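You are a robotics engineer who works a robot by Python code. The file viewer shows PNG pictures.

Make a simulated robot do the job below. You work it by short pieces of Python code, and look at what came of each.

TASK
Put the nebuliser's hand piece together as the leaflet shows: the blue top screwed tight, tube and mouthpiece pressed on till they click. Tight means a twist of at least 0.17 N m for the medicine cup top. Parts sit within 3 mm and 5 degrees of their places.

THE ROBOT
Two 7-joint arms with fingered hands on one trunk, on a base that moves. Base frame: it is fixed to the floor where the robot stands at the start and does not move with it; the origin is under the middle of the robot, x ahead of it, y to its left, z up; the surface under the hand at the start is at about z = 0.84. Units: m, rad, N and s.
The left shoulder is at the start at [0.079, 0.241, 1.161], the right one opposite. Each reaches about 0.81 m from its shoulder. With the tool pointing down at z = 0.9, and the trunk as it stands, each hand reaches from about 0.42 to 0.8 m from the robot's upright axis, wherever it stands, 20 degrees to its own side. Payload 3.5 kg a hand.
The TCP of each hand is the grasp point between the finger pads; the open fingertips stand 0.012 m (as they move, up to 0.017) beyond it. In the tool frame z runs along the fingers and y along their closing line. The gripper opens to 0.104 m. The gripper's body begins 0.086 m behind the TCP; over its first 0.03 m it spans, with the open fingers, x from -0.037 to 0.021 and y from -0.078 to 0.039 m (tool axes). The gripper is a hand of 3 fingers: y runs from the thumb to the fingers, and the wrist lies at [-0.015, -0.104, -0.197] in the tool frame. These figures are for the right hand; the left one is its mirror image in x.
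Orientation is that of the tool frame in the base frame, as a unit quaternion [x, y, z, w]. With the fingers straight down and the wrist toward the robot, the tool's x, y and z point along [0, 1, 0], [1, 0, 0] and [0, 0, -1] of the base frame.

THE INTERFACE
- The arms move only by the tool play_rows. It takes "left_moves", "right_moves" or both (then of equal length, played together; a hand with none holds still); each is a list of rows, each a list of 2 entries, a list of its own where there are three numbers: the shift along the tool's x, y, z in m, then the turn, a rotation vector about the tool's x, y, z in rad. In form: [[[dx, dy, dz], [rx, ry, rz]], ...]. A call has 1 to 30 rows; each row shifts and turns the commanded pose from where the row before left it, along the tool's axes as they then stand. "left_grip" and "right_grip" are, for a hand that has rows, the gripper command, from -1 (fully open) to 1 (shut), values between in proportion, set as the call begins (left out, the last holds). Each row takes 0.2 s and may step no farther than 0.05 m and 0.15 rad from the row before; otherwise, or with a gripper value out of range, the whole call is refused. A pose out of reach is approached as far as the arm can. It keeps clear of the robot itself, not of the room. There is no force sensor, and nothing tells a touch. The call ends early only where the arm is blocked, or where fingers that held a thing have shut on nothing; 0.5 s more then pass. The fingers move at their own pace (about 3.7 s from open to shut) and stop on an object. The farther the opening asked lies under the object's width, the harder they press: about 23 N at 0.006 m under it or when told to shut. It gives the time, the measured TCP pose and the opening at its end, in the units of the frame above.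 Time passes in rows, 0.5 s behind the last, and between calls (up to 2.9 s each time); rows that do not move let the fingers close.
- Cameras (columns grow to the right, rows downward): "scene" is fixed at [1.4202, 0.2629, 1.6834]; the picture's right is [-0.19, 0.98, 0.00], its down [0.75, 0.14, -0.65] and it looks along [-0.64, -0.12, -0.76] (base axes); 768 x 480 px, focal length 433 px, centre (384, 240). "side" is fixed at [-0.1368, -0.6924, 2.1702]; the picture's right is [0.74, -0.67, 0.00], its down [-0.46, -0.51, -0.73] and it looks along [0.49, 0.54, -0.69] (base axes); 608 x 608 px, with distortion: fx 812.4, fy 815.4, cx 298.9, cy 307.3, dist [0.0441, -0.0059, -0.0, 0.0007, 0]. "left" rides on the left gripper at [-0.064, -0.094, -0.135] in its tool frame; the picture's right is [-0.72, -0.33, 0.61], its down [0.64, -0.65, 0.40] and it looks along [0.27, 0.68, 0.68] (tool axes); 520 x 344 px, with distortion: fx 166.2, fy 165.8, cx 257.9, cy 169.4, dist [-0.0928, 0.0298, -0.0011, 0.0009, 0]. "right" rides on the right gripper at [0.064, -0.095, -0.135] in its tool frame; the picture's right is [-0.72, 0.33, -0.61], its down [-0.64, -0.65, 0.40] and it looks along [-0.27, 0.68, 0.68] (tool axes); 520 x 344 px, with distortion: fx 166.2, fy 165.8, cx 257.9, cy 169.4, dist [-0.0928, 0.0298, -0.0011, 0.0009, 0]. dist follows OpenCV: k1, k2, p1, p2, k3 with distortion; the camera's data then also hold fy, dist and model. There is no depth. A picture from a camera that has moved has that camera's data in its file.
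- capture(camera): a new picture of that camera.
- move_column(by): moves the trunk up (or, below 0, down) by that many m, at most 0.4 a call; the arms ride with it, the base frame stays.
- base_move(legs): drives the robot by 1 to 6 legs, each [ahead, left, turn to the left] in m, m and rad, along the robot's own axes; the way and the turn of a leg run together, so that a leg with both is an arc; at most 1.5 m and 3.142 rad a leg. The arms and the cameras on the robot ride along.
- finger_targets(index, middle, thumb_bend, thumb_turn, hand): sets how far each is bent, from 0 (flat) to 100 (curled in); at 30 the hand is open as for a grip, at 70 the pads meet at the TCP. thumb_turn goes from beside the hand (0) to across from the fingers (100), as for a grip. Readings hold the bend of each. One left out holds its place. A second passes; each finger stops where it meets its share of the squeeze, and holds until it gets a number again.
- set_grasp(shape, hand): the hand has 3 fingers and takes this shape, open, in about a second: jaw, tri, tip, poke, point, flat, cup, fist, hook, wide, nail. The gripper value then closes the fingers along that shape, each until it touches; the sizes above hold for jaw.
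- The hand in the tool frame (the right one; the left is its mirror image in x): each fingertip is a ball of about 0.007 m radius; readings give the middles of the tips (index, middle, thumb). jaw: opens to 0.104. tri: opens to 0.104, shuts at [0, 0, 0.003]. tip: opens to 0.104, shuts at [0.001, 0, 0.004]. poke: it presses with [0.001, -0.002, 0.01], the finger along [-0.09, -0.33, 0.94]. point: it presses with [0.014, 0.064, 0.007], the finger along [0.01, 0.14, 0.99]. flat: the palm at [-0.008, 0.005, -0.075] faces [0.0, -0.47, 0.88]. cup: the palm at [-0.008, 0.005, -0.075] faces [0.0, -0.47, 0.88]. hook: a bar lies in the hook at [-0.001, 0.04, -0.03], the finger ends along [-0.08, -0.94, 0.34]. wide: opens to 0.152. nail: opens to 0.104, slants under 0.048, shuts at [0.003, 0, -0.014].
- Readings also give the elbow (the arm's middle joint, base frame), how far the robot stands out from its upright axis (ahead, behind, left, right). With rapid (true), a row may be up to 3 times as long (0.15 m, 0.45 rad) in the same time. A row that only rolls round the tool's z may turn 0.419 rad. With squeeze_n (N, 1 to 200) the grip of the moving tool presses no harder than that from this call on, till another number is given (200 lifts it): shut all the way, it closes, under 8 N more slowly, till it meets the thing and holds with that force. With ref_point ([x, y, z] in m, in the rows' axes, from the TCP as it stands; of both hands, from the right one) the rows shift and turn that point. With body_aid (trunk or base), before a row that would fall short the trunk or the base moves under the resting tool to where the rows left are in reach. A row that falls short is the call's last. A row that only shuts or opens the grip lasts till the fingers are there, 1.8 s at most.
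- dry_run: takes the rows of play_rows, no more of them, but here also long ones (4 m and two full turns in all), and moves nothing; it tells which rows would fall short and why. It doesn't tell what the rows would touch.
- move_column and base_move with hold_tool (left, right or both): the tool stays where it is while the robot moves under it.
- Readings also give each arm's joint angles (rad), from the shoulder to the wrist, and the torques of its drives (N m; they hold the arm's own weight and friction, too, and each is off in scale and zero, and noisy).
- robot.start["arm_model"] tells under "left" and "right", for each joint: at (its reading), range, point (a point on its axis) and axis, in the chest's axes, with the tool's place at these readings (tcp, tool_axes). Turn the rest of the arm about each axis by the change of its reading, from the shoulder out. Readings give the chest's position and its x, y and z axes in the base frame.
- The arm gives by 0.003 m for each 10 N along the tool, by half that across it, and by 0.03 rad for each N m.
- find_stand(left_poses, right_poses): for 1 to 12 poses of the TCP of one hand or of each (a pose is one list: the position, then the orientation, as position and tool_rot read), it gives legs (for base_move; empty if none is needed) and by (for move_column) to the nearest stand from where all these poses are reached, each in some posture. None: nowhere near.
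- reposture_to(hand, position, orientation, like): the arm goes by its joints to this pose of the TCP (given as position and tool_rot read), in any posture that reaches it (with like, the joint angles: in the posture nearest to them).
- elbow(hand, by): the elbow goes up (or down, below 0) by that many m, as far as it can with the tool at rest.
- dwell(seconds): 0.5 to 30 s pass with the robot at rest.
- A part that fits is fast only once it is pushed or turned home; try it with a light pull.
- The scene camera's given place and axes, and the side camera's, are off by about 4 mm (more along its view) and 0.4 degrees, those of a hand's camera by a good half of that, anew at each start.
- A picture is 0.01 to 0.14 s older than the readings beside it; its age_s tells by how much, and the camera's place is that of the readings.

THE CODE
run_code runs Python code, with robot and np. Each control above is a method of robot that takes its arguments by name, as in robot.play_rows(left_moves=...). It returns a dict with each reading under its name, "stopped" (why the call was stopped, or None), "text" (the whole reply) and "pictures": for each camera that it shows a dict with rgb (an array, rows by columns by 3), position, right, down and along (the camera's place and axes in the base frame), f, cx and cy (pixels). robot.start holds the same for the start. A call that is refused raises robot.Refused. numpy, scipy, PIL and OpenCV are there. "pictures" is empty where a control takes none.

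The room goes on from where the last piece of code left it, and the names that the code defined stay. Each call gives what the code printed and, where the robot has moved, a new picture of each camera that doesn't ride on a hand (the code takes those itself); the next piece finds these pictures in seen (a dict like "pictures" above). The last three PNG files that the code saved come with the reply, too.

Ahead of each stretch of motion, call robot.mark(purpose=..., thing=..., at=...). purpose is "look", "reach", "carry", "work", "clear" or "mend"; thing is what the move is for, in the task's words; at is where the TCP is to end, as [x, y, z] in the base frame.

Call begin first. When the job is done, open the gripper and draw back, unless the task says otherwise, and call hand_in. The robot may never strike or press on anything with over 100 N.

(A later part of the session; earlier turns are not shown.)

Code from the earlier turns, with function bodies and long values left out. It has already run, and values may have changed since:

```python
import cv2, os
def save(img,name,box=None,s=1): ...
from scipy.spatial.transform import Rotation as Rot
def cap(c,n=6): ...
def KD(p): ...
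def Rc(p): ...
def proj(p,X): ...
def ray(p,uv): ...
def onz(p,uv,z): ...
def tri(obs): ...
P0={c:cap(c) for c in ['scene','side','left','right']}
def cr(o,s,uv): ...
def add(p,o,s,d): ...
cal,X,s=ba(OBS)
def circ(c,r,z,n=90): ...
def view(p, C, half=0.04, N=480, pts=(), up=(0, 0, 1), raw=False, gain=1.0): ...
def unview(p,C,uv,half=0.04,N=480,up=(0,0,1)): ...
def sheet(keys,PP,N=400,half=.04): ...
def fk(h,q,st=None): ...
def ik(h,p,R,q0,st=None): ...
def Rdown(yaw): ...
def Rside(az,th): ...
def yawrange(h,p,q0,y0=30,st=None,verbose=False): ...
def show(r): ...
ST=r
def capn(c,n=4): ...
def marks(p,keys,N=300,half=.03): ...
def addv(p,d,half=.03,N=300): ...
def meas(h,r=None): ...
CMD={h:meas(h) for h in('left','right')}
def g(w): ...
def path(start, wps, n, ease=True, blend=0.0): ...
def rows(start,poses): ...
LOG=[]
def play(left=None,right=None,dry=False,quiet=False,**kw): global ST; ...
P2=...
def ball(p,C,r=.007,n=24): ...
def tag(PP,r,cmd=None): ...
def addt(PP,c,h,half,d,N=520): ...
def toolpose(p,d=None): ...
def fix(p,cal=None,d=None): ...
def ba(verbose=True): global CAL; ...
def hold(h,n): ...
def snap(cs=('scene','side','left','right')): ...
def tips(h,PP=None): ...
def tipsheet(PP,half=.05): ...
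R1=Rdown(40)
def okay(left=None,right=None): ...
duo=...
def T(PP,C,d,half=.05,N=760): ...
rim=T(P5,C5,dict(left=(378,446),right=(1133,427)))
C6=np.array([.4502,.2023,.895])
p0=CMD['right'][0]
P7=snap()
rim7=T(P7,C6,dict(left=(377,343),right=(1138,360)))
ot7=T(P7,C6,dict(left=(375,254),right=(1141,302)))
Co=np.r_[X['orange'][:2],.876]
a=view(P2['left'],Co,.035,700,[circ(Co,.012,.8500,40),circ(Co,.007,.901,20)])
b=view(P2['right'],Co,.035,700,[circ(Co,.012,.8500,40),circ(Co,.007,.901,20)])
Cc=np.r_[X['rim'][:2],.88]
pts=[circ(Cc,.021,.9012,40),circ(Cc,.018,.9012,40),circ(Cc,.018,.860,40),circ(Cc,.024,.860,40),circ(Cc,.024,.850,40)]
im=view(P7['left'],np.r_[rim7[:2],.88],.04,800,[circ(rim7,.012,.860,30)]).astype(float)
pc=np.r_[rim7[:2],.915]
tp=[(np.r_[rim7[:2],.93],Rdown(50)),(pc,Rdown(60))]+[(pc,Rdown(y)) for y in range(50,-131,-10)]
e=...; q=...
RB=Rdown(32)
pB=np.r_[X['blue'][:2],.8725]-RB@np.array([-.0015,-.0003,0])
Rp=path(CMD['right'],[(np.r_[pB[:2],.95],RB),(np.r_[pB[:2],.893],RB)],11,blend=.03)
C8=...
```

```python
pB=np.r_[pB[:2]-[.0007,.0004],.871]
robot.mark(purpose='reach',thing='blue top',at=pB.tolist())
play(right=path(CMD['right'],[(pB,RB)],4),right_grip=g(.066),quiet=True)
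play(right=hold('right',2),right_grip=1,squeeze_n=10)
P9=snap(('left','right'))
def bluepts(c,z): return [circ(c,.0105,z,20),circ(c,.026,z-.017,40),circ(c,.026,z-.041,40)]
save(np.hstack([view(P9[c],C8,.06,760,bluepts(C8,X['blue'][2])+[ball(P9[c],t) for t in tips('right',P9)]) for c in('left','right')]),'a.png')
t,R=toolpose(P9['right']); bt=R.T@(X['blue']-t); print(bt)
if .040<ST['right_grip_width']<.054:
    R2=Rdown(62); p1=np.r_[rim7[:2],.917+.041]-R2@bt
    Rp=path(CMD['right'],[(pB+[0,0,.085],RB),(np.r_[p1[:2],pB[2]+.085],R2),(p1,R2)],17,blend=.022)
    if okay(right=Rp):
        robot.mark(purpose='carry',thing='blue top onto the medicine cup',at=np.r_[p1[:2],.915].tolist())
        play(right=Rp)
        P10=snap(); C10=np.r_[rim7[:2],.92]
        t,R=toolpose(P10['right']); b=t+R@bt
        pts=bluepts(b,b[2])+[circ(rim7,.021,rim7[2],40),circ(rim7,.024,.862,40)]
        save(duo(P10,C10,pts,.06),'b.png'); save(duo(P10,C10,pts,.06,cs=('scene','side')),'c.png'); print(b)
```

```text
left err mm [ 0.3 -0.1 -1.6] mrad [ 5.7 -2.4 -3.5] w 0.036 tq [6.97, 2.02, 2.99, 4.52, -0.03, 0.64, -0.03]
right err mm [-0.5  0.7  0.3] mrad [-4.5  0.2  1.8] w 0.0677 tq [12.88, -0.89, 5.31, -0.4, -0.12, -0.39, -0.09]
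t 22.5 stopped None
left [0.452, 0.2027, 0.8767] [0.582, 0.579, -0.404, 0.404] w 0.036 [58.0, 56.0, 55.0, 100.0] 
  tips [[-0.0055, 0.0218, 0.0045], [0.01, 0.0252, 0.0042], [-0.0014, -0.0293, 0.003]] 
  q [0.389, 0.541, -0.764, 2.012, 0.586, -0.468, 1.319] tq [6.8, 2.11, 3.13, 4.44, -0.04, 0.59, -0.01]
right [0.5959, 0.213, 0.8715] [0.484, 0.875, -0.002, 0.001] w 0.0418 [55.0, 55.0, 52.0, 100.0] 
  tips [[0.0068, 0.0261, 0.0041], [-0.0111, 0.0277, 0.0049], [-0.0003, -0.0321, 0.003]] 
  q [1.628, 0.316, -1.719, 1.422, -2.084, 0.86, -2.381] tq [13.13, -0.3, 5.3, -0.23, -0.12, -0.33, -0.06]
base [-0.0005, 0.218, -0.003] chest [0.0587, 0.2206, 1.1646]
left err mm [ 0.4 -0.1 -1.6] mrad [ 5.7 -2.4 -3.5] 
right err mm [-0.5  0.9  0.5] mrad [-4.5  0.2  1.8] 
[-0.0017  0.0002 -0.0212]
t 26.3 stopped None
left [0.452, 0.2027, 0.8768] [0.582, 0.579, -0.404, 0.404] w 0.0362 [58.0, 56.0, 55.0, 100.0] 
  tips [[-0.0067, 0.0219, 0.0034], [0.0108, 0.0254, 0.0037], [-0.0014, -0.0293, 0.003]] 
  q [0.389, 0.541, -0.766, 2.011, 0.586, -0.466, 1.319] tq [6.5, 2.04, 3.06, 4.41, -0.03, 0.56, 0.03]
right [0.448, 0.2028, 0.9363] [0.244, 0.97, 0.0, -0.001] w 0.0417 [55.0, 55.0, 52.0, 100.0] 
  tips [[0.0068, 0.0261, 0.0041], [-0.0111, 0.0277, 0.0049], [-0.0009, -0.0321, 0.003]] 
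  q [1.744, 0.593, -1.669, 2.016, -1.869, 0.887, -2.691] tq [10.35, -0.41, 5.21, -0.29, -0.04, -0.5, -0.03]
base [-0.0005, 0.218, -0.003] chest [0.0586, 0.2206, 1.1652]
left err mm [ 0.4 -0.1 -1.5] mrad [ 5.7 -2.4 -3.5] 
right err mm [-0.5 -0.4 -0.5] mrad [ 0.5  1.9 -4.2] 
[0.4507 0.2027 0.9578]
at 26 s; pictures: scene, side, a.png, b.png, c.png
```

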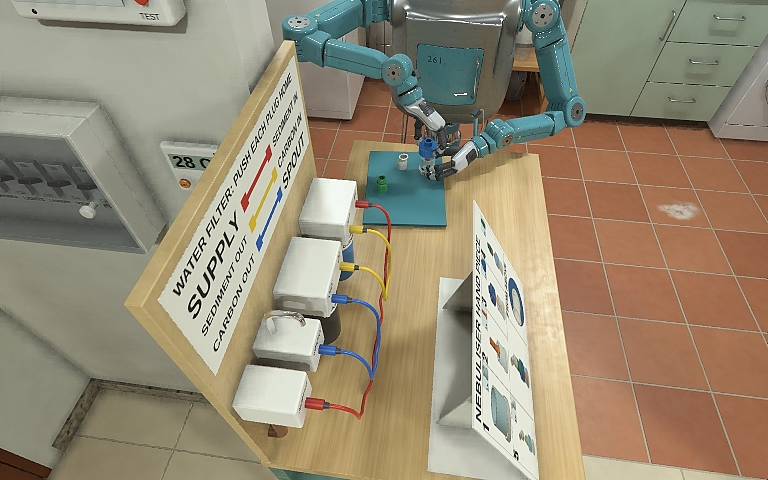

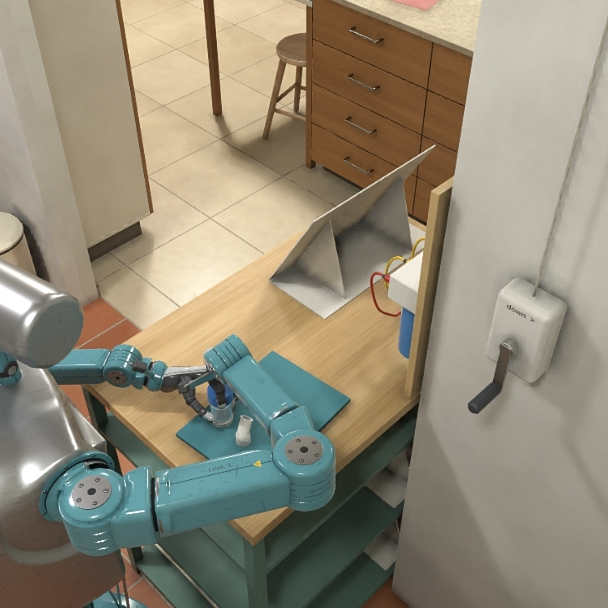

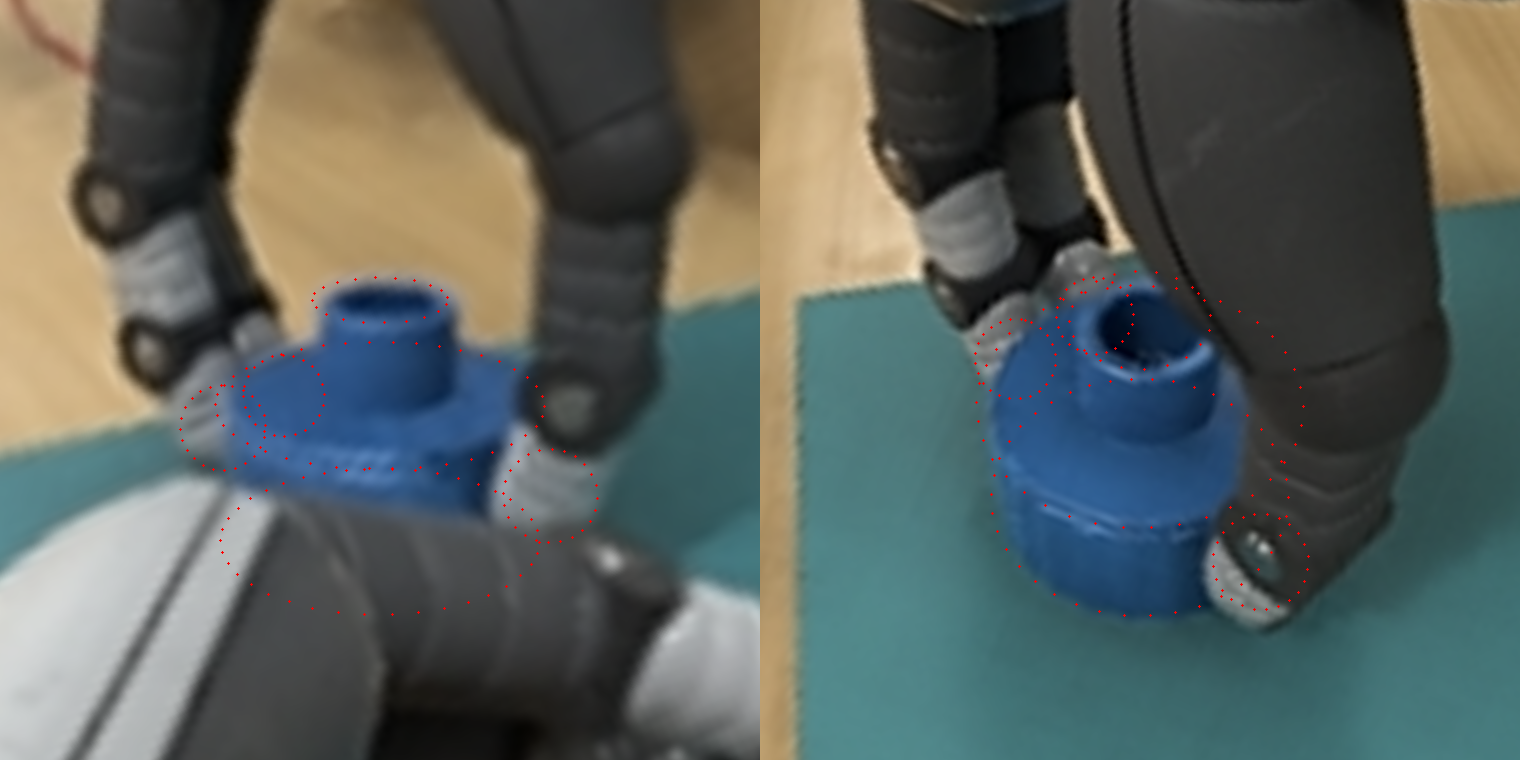

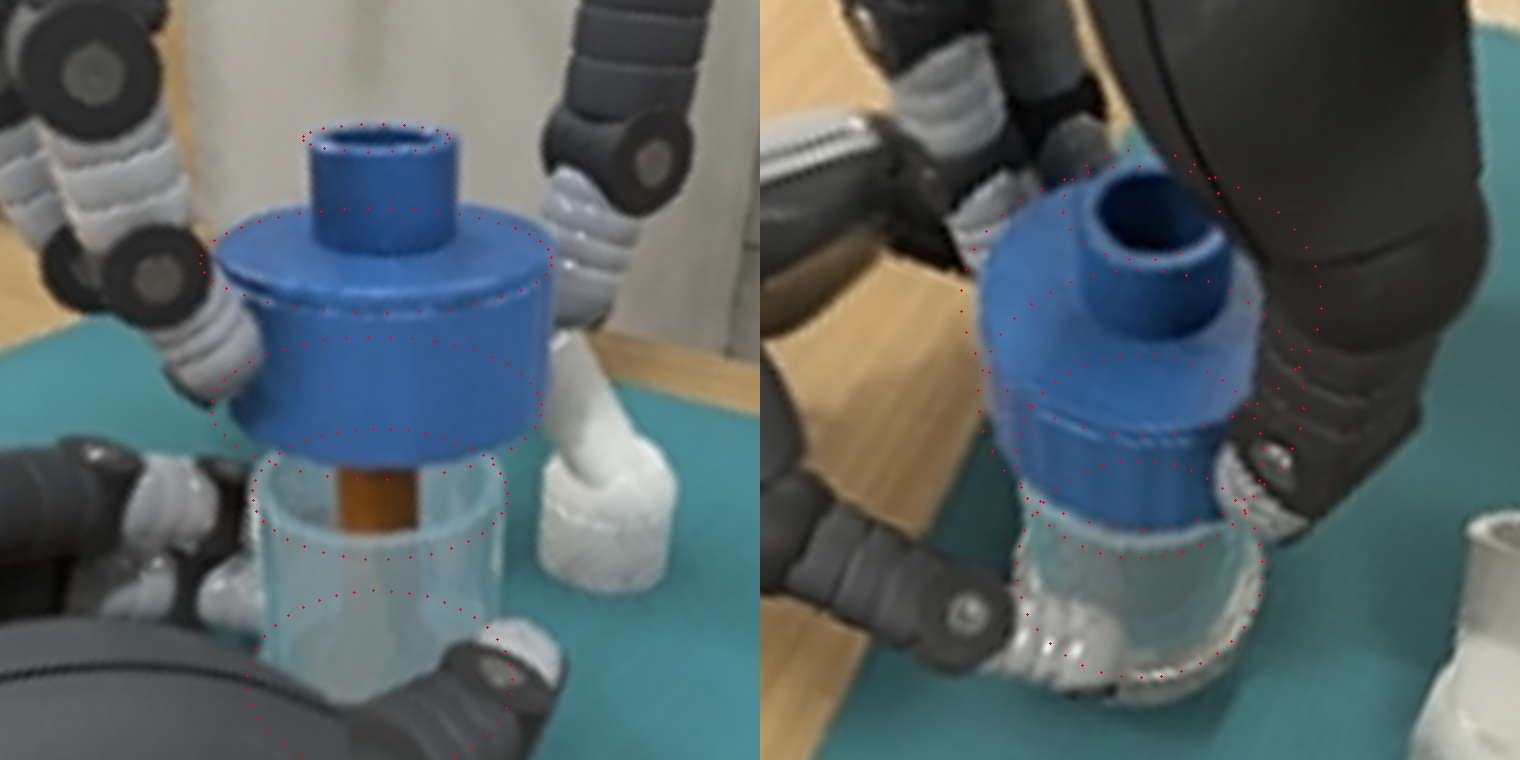

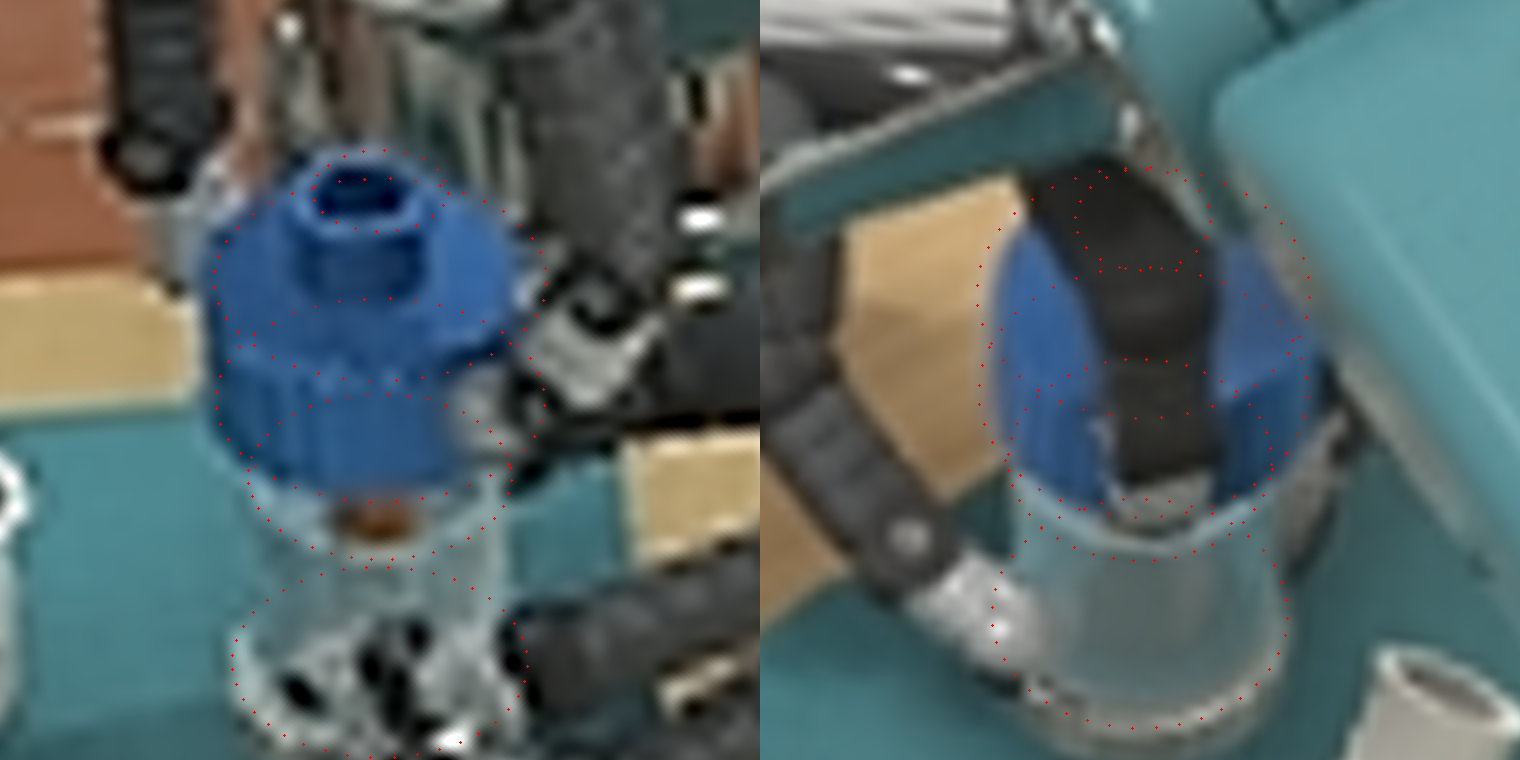

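```python
s1=T(P10,C10,dict(left=(385,139),right=(1155,210)),.06)
s2=T(P10,C10,dict(left=(383,232),right=(1154,281)),.06)
def onplane(p,C,uv,z,half=.06,N=760): return onz(fix(p),[unview(p,C,uv,half,N)],z)[0]
r10=T(P10,C10,dict(left=(377,490),right=(1140,455)),.06)
t,R=toolpose(P10['right']); bt=R.T@(s1-t); print('blue in tool',bt,'offset',(s1+s2)/2-r10)
def jac(h,q):
    p,R,_=fk(h,q); J=np.zeros((6,7))
    for i in range(7):
        d=np.zeros(7); d[i]=1e-5; p2,R2_,_=fk(h,q+d); J[:3,i]=(p2-p)/1e-5; J[3:,i]=Rot.from_matrix(R2_@np.linalg.inv(R)).as_rotvec()/1e-5
    return J
print(jac('right',np.array(ST['right_joint angles']))); print(jac('left',np.array(ST['left_joint angles'])))
off=((s1+s2)/2-r10)[:2]
pa=CMD['right'][0]+np.r_[-off,-.005]; pb=np.r_[pa[:2],.9165]
robot.mark(purpose='carry',thing='blue top onto the medicine cup',at=pb.tolist())
play(right=path(CMD['right'],[(pa,R2),(pb,R2)],6))
def bluepts(c,z): return [circ(c,.0105,z,20),circ(c,.0253,z-.017,40),circ(c,.0253,z-.041,40)]
def look(name='a.png',C=None,half=.06):
    PP=snap(('left','right')); t,R=toolpose(PP['right']); b=t+R@bt
    pts=bluepts(b,b[2])+[circ(rim7,.024,.862,40)]
    save(duo(PP,C10 if C is None else C,pts,half),name); print('blue top by hand',b); return PP
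P11=look()
```

```text
[0.4508 0.2008 0.9573] [array([-0., -0.]), array([-0.,  0.])]
[0.4509 0.2008 0.9434] [array([0. , 0.2]), array([ 0.1, -0.1])]
[0.4502 0.2027 0.8996] [array([0.1, 0.4]), array([ 0.3, -0.1])]
blue in tool [-0.0026 -0.0015 -0.0207] offset [ 0.0006 -0.0019  0.0508]
[[ 0.2231  0.2234  0.1232 -0.3851 -0.186   0.002  -0.0254]
 [-0.0004 -0.3691  0.1875  0.115   0.0259 -0.1986  0.0274]
 [ 0.3708  0.0021  0.3929  0.0084 -0.0208 -0.0988  0.0091]
 [-0.0016  0.0092  0.8284  0.0458  0.1472 -0.9579  0.2841]
 [-1.      0.     -0.5602  0.0812  0.9853  0.12    0.528 ]
 [-0.     -1.      0.0076  0.9956 -0.0872 -0.2608 -0.8003]]
[[ 0.283   0.0579  0.3607 -0.1885 -0.0762  0.0399  0.012 ]
 [-0.0005  0.3591  0.2573 -0.1663 -0.0529 -0.0382 -0.0037]
 [ 0.3734 -0.2503  0.2414  0.4155  0.0402  0.2134  0.0363]
 [-0.0016  0.9748 -0.192  -0.5939 -0.625  -0.775  -0.6004]
 [-1.     -0.0016 -0.5147 -0.6169  0.758  -0.6312  0.7511]
 [-0.      0.2231  0.8356 -0.5165 -0.1867  0.0319  0.2743]]
t 27.6 stopped None
left [0.4517, 0.2027, 0.8768] [0.582, 0.579, -0.404, 0.404] w 0.0362 [58.0, 56.0, 55.0, 100.0] 
  tips [[-0.0067, 0.0219, 0.0034], [0.0108, 0.0254, 0.0037], [-0.0014, -0.0293, 0.003]] 
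  q [0.389, 0.541, -0.766, 2.011, 0.586, -0.464, 1.319] tq [6.42, 2.13, 3.09, 4.54, -0.01, 0.83, -0.01]
right [0.4481, 0.2045, 0.919] [0.244, 0.97, -0.001, 0.0] w 0.0417 [55.0, 55.0, 52.0, 100.0] 
  tips [[0.0068, 0.0261, 0.0041], [-0.0111, 0.0277, 0.0049], [-0.0009, -0.0321, 0.003]] 
  q [1.703, 0.581, -1.689, 2.007, -1.927, 0.864, -2.674] tq [9.28, -0.48, 4.34, -0.26, -0.06, -0.33, -0.06]
base [-0.0005, 0.218, -0.003] chest [0.0582, 0.2206, 1.1652]
left err mm [ 0.1 -0.1 -1.5] mrad [ 5.7 -2.4 -3.5] 
right err mm [ 0.2 -0.6  2.5] mrad [-1.9  0.5 -4.2] 
blue top by hand [0.45   0.2019 0.9383]
at 28 s; pictures: scene, side, a.png
```

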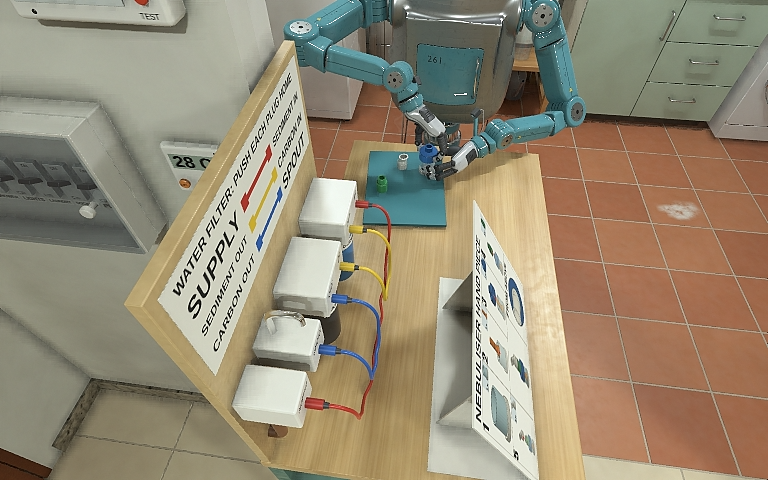

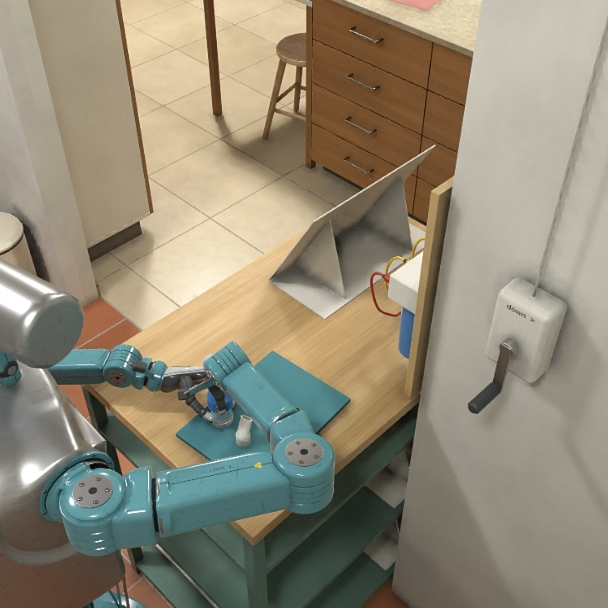

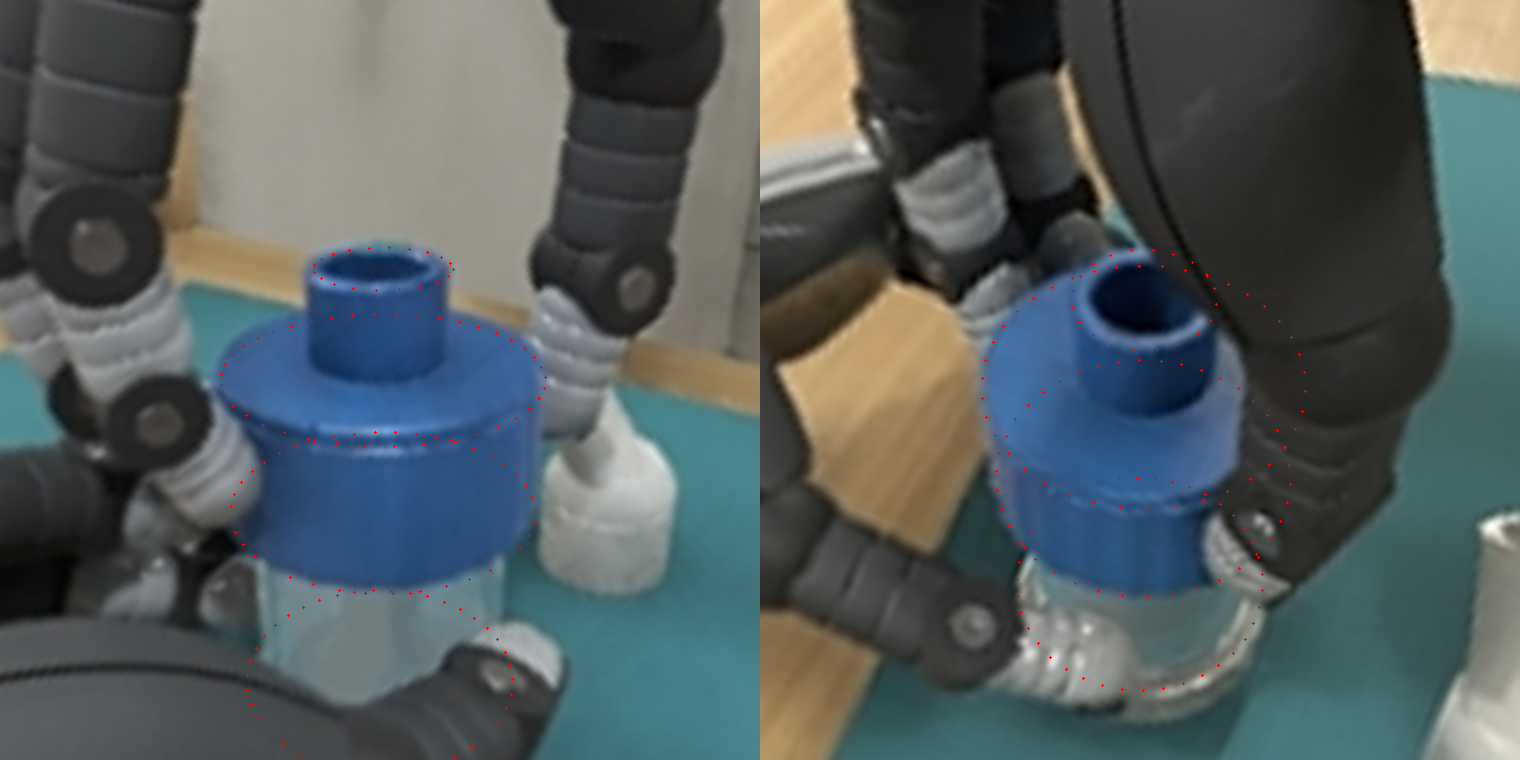

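```python
pb=CMD['right'][0]+[0,0,-.003]
robot.mark(purpose='work',thing='blue top: seat it on the thread of the medicine cup',at=pb.tolist())
play(left=hold('left',3),right=path(CMD['right'],[(pb,R2)],3),left_grip=1,right_grip=1,squeeze_n=15)
P12=look()
print([fk('right',l[1]['right_joint angles'],l[1])[0]-l[0]['right'][0] for l in LOG[-5:]])
```

```text
t 28.4 stopped None
left [0.4516, 0.2025, 0.8771] [0.581, 0.578, -0.405, 0.405] w 0.0332 [59.0, 57.0, 55.0, 100.0] 
  tips [[-0.006, 0.0212, 0.0039], [0.0111, 0.0235, 0.0035], [0.0006, -0.0278, 0.0023]] 
  q [0.389, 0.541, -0.766, 2.009, 0.585, -0.464, 1.318] tq [7.01, 2.82, 3.15, 4.07, 0.13, 0.64, -0.02]
right [0.4478, 0.2051, 0.9163] [0.244, 0.97, 0.0, 0.0] w 0.0418 [56.0, 56.0, 54.0, 100.0] 
  tips [[0.0066, 0.0256, 0.0037], [-0.0114, 0.0252, 0.0042], [-0.0016, -0.0331, 0.0035]] 
  q [1.7, 0.581, -1.689, 2.007, -1.936, 0.862, -2.67] tq [8.49, -0.85, 2.96, -0.43, 0.12, 0.16, -0.1]
base [-0.0005, 0.218, -0.003] chest [0.0586, 0.219, 1.1643]
left err mm [-0.  -0.3 -1.2] mrad [ 1.8 -2.4 -3.5] 
right err mm [-0.1 -0.   2.8] mrad [ 0.   0.  -4.2] 
blue top by hand [0.4498 0.2025 0.9362]
[array([0.0002, 0.0014, 0.0013]), array([0.0002, 0.0014, 0.0013]), array([0.0006, 0.0003, 0.002 ]), array([-0.0003,  0.0016,  0.003 ]), array([0.001 , 0.0003, 0.0045])]
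at 28 s; pictures: scene, side, a.png
```

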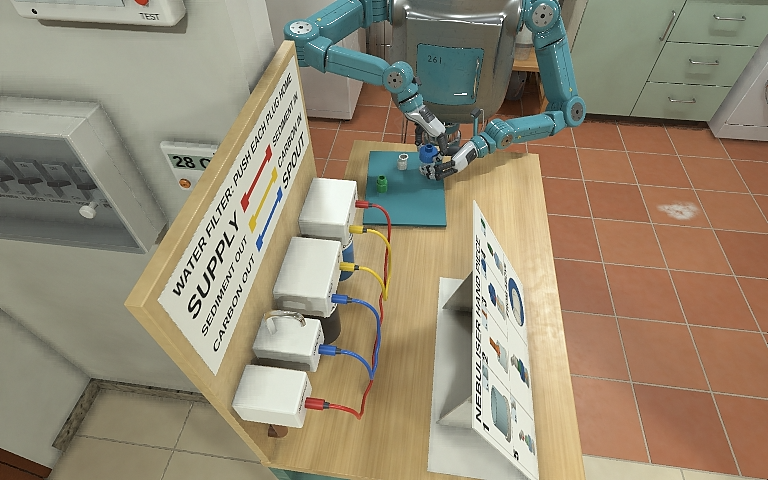

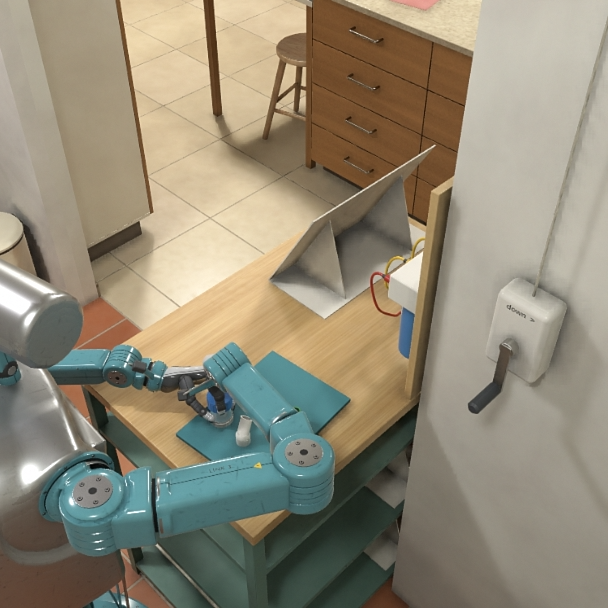

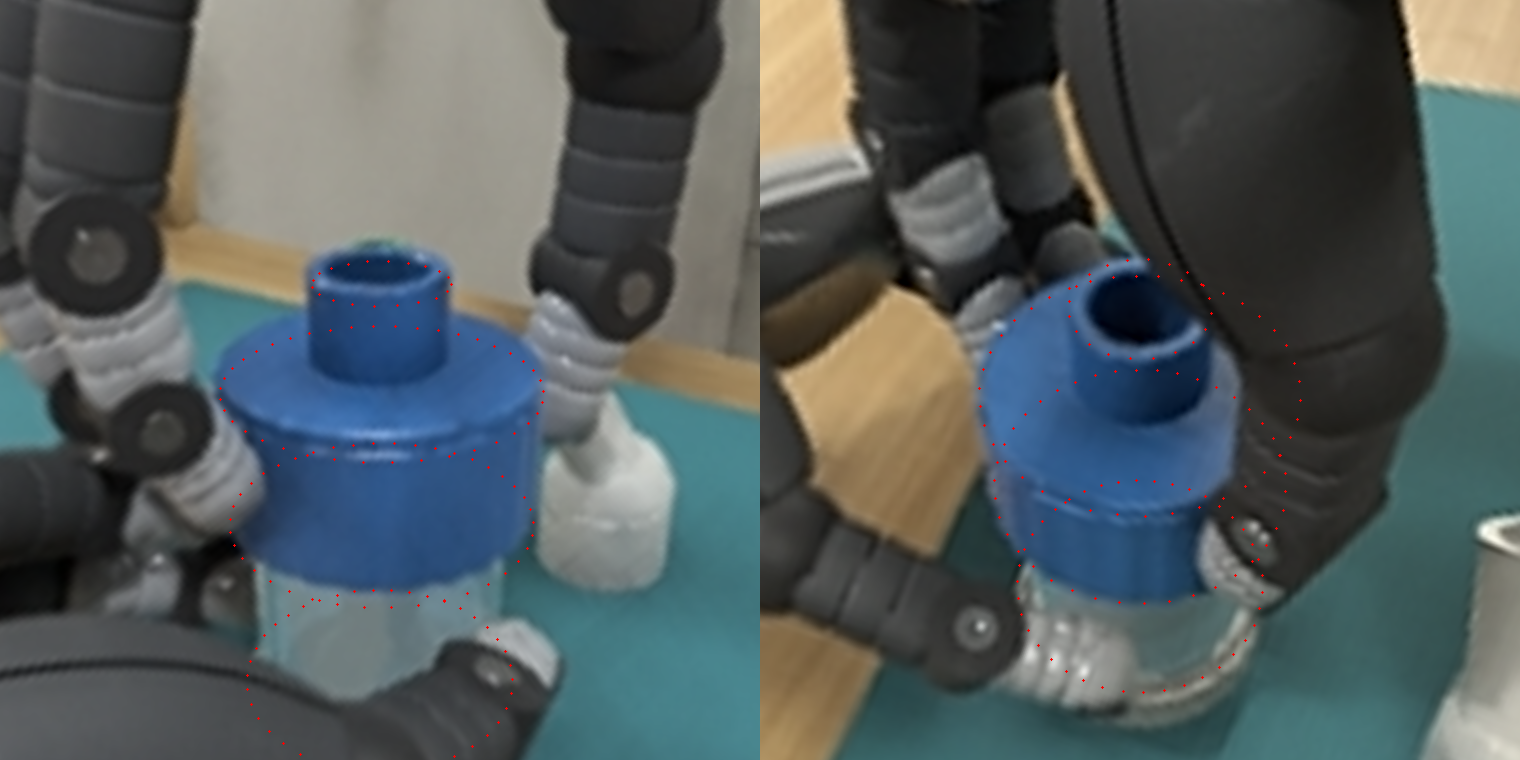

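```python
def yawof(R): return np.degrees(np.arctan2(R[1,1],R[0,1]))
def turn(dyaw,dz=0.,n=None,ref=None):
    p,R=CMD['right']; ref=np.r_[bt[:2],0] if ref is None else ref; c=p+R@ref; y=yawof(R)
    n=n or int(np.ceil(abs(dyaw)/8.4))
    return [(c+[0,0,dz*k/n]-Rdown(y+dyaw*k/n)@ref,Rdown(y+dyaw*k/n)) for k in range(1,n+1)]
def lview(PP): 
    p=dict(P12['left']); p['rgb']=PP['left']['rgb']; return view(p,C10,.06,760)
REF=lview(P12)
def track(PP):
    im=lview(PP); o={}
    for k,(x0,y0,x1,y1) in dict(spig=(315,250,445,310),mouth=(590,490,690,600)).items():
        m=cv2.matchTemplate(im[y0-30:y1+80,x0-30:x1+30].astype(np.float32),REF[y0:y1,x0:x1].astype(np.float32),cv2.TM_CCOEFF_NORMED)
        _,v,_,l=cv2.minMaxLoc(m); o[k]=(round((l[0]-30)/6.6,2),round((l[1]-30)/6.35,2),round(v,2))
    print('right/down mm',o)
tp=turn(-90,-.0007)
if okay(right=tp):
    robot.mark(purpose='work',thing='blue top: screw it onto the medicine cup',at=tp[-1][0].tolist())
    play(right=tp); P13=look(); track(P13)
```

```text
t 31.1 stopped None
left [0.4517, 0.2031, 0.877] [0.582, 0.578, -0.404, 0.405] w 0.0332 [59.0, 56.0, 55.0, 100.0] 
  tips [[-0.0055, 0.0222, 0.0034], [0.0105, 0.0252, 0.0042], [0.0006, -0.0278, 0.0023]] 
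  q [0.391, 0.545, -0.766, 2.014, 0.586, -0.466, 1.318] tq [6.39, 1.91, 2.49, 4.99, 0.24, 0.4, 0.11]
right [0.453, 0.2036, 0.9166] [0.857, 0.516, 0.003, 0.003] w 0.042 [56.0, 56.0, 55.0, 100.0] 
  tips [[0.0066, 0.0256, 0.0037], [-0.0115, 0.0258, 0.003], [0.0002, -0.0326, 0.0034]] 
  q [1.754, 0.134, -1.745, 1.913, -2.115, 1.822, -0.897] tq [8.22, -0.99, 2.91, -0.68, 0.13, -0.28, 0.01]
base [-0.0005, 0.218, -0.003] chest [0.0585, 0.2207, 1.1627]
left err mm [ 0.1  0.3 -1.3] mrad [ 3.8 -4.4 -3.8] 
right err mm [ 0.9 -0.6  3.8] mrad [-2.1 -8.2  1.8] 
blue top by hand [0.4505 0.2026 0.9356]
right/down mm {'spig': (-1.06, 0.31, 0.51), 'mouth': (-0.3, 0.16, 0.91)}
at 31 s; pictures: scene, side, a.png
```

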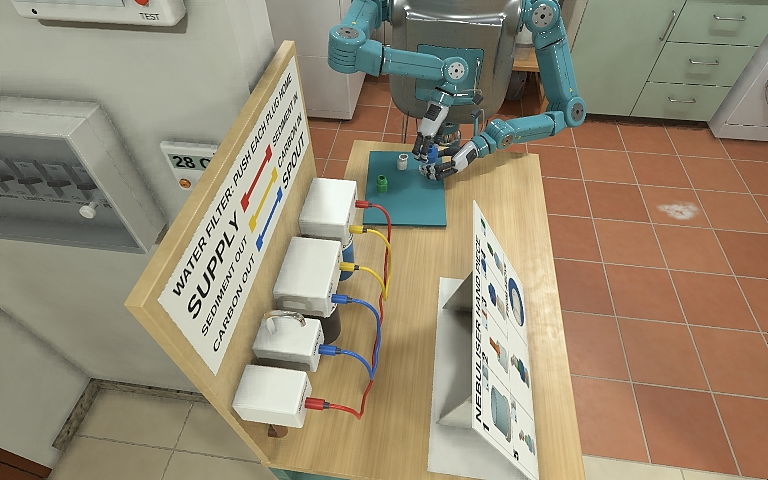

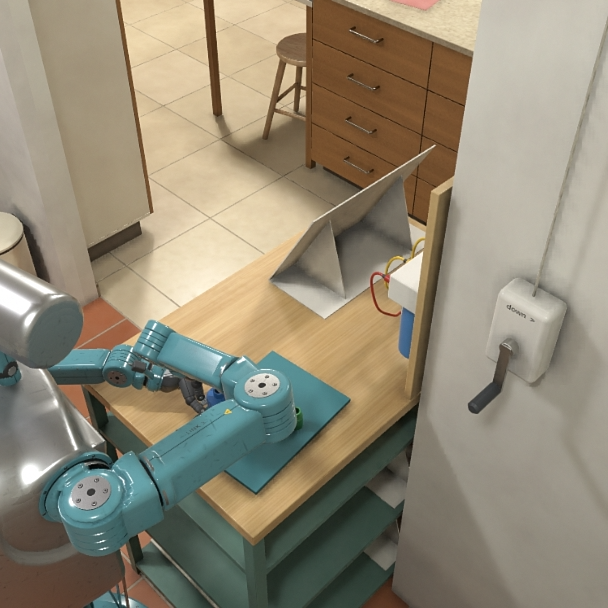

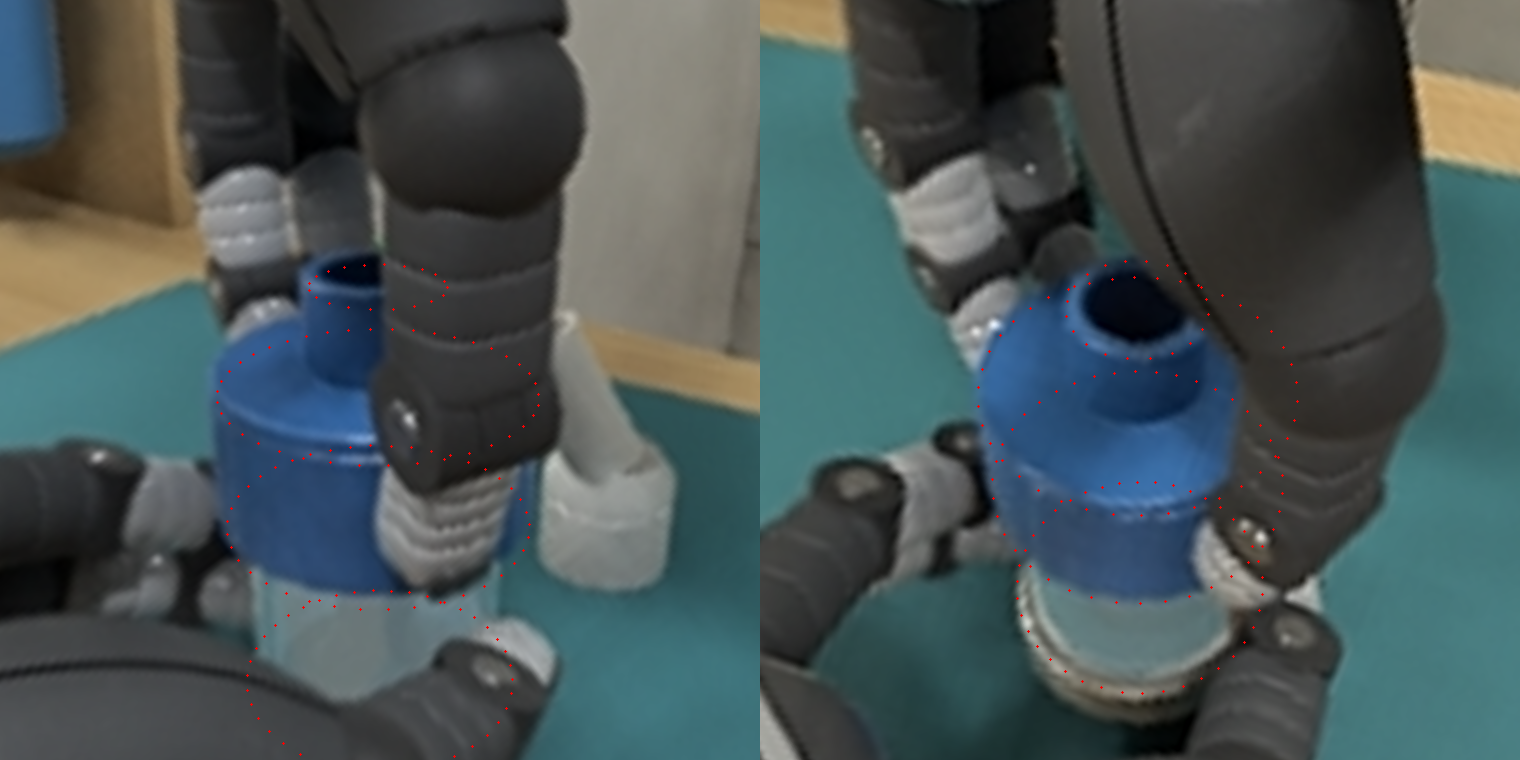

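```python
Cm=np.array([.455,.133,.88])
S13=capn('scene')
save(np.vstack([np.hstack([view(PP['left'],Cm,.04,400) for PP in(P7,P10,P12,P13)]),np.hstack([view(p,Cm,.04,400) for p in(P0['scene'],P7['scene'],P10['scene'],S13)])]),'a.png')
save(P13['left']['rgb'],'left.png',s=2.5); save(P13['right']['rgb'],'right.png',s=2.5)
```

```text
at 31 s; pictures: a.png, left.png, right.png
```

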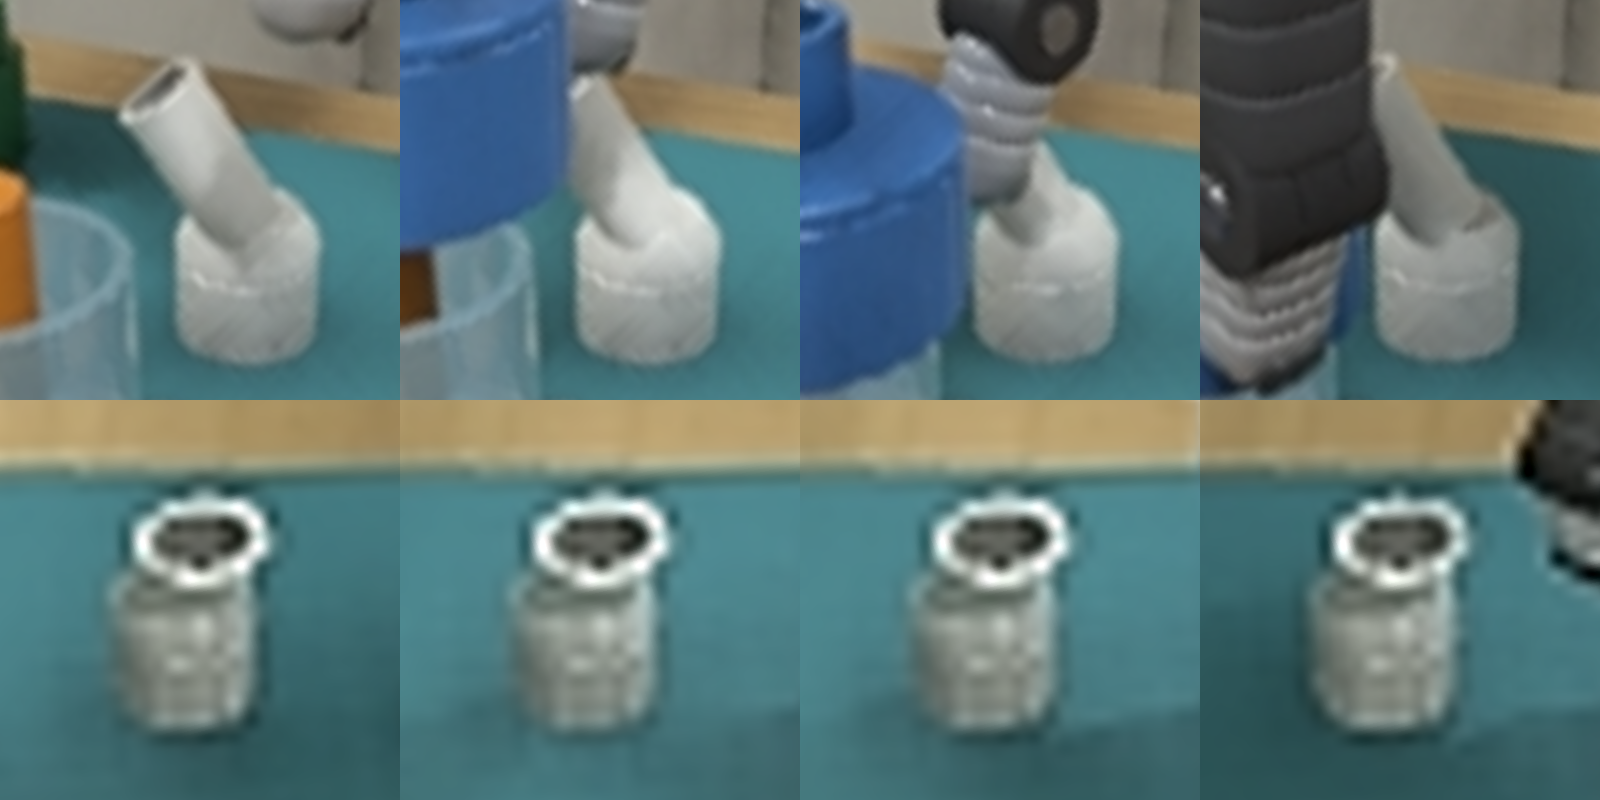

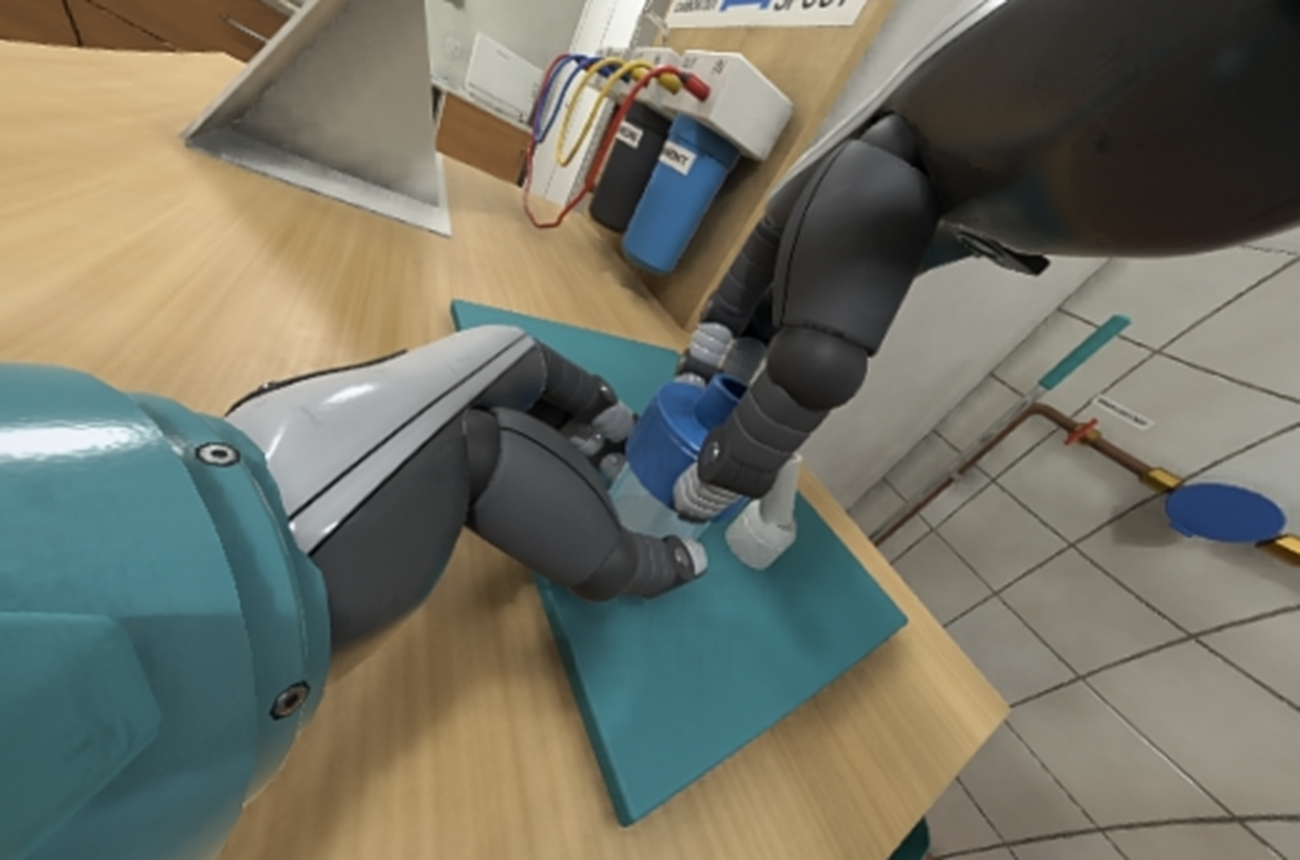

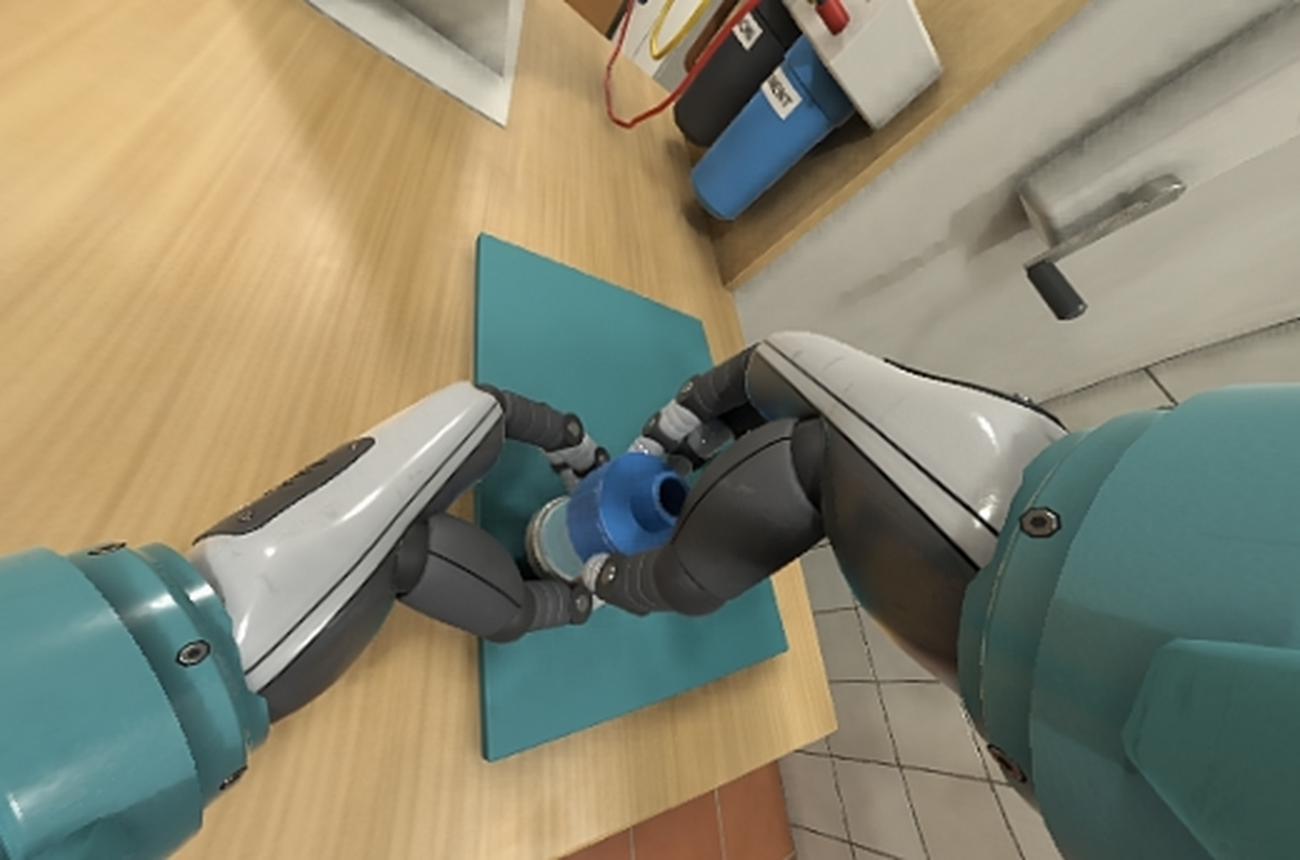

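```python
tp=turn(-84,-.0005)
if okay(right=tp):
    robot.mark(purpose='work',thing='blue top: screw it onto the medicine cup',at=tp[-1][0].tolist())
    play(right=tp); P14=look(); track(P14)
    print([fk('right',l[1]['right_joint angles'],l[1])[0]-l[0]['right'][0] for l in LOG[-3:]])
```

```text
t 33.4 stopped None
left [0.4518, 0.2031, 0.8772] [0.582, 0.578, -0.404, 0.405] w 0.0333 [58.0, 56.0, 55.0, 100.0] 
  tips [[-0.0055, 0.0222, 0.0034], [0.0105, 0.0252, 0.0042], [-0.0004, -0.0273, 0.0034]] 
  q [0.391, 0.543, -0.768, 2.009, 0.588, -0.461, 1.316] tq [6.1, 1.11, 1.78, 4.83, 0.34, 0.66, 0.03]
right [0.4518, 0.2, 0.916] [0.982, -0.189, 0.002, 0.002] w 0.0411 [55.0, 55.0, 55.0, 100.0] 
  tips [[0.0055, 0.0261, 0.0052], [-0.0115, 0.0258, 0.003], [-0.0012, -0.0323, 0.0037]] 
  q [1.765, -0.141, -1.796, 1.162, -1.391, 2.019, 0.106] tq [9.16, -0.07, 2.42, -1.41, -0.09, -0.59, -0.04]
base [-0.0005, 0.218, -0.003] chest [0.0587, 0.2204, 1.1649]
left err mm [ 0.2  0.3 -1.1] mrad [ 3.8 -4.4 -3.8] 
right err mm [ 0.4 -0.2  3.7] mrad [-4.7 -3.2  3.7] 
blue top by hand [0.4501 0.2026 0.9348]
right/down mm {'spig': (-1.36, 0.94, 0.95), 'mouth': (0.15, 0.63, 0.89)}
[array([0.001 , 0.0003, 0.0045]), array([0.0005, 0.002 , 0.0031]), array([0.0019, 0.0005, 0.004 ])]
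at 33 s; pictures: scene, side, a.png
```

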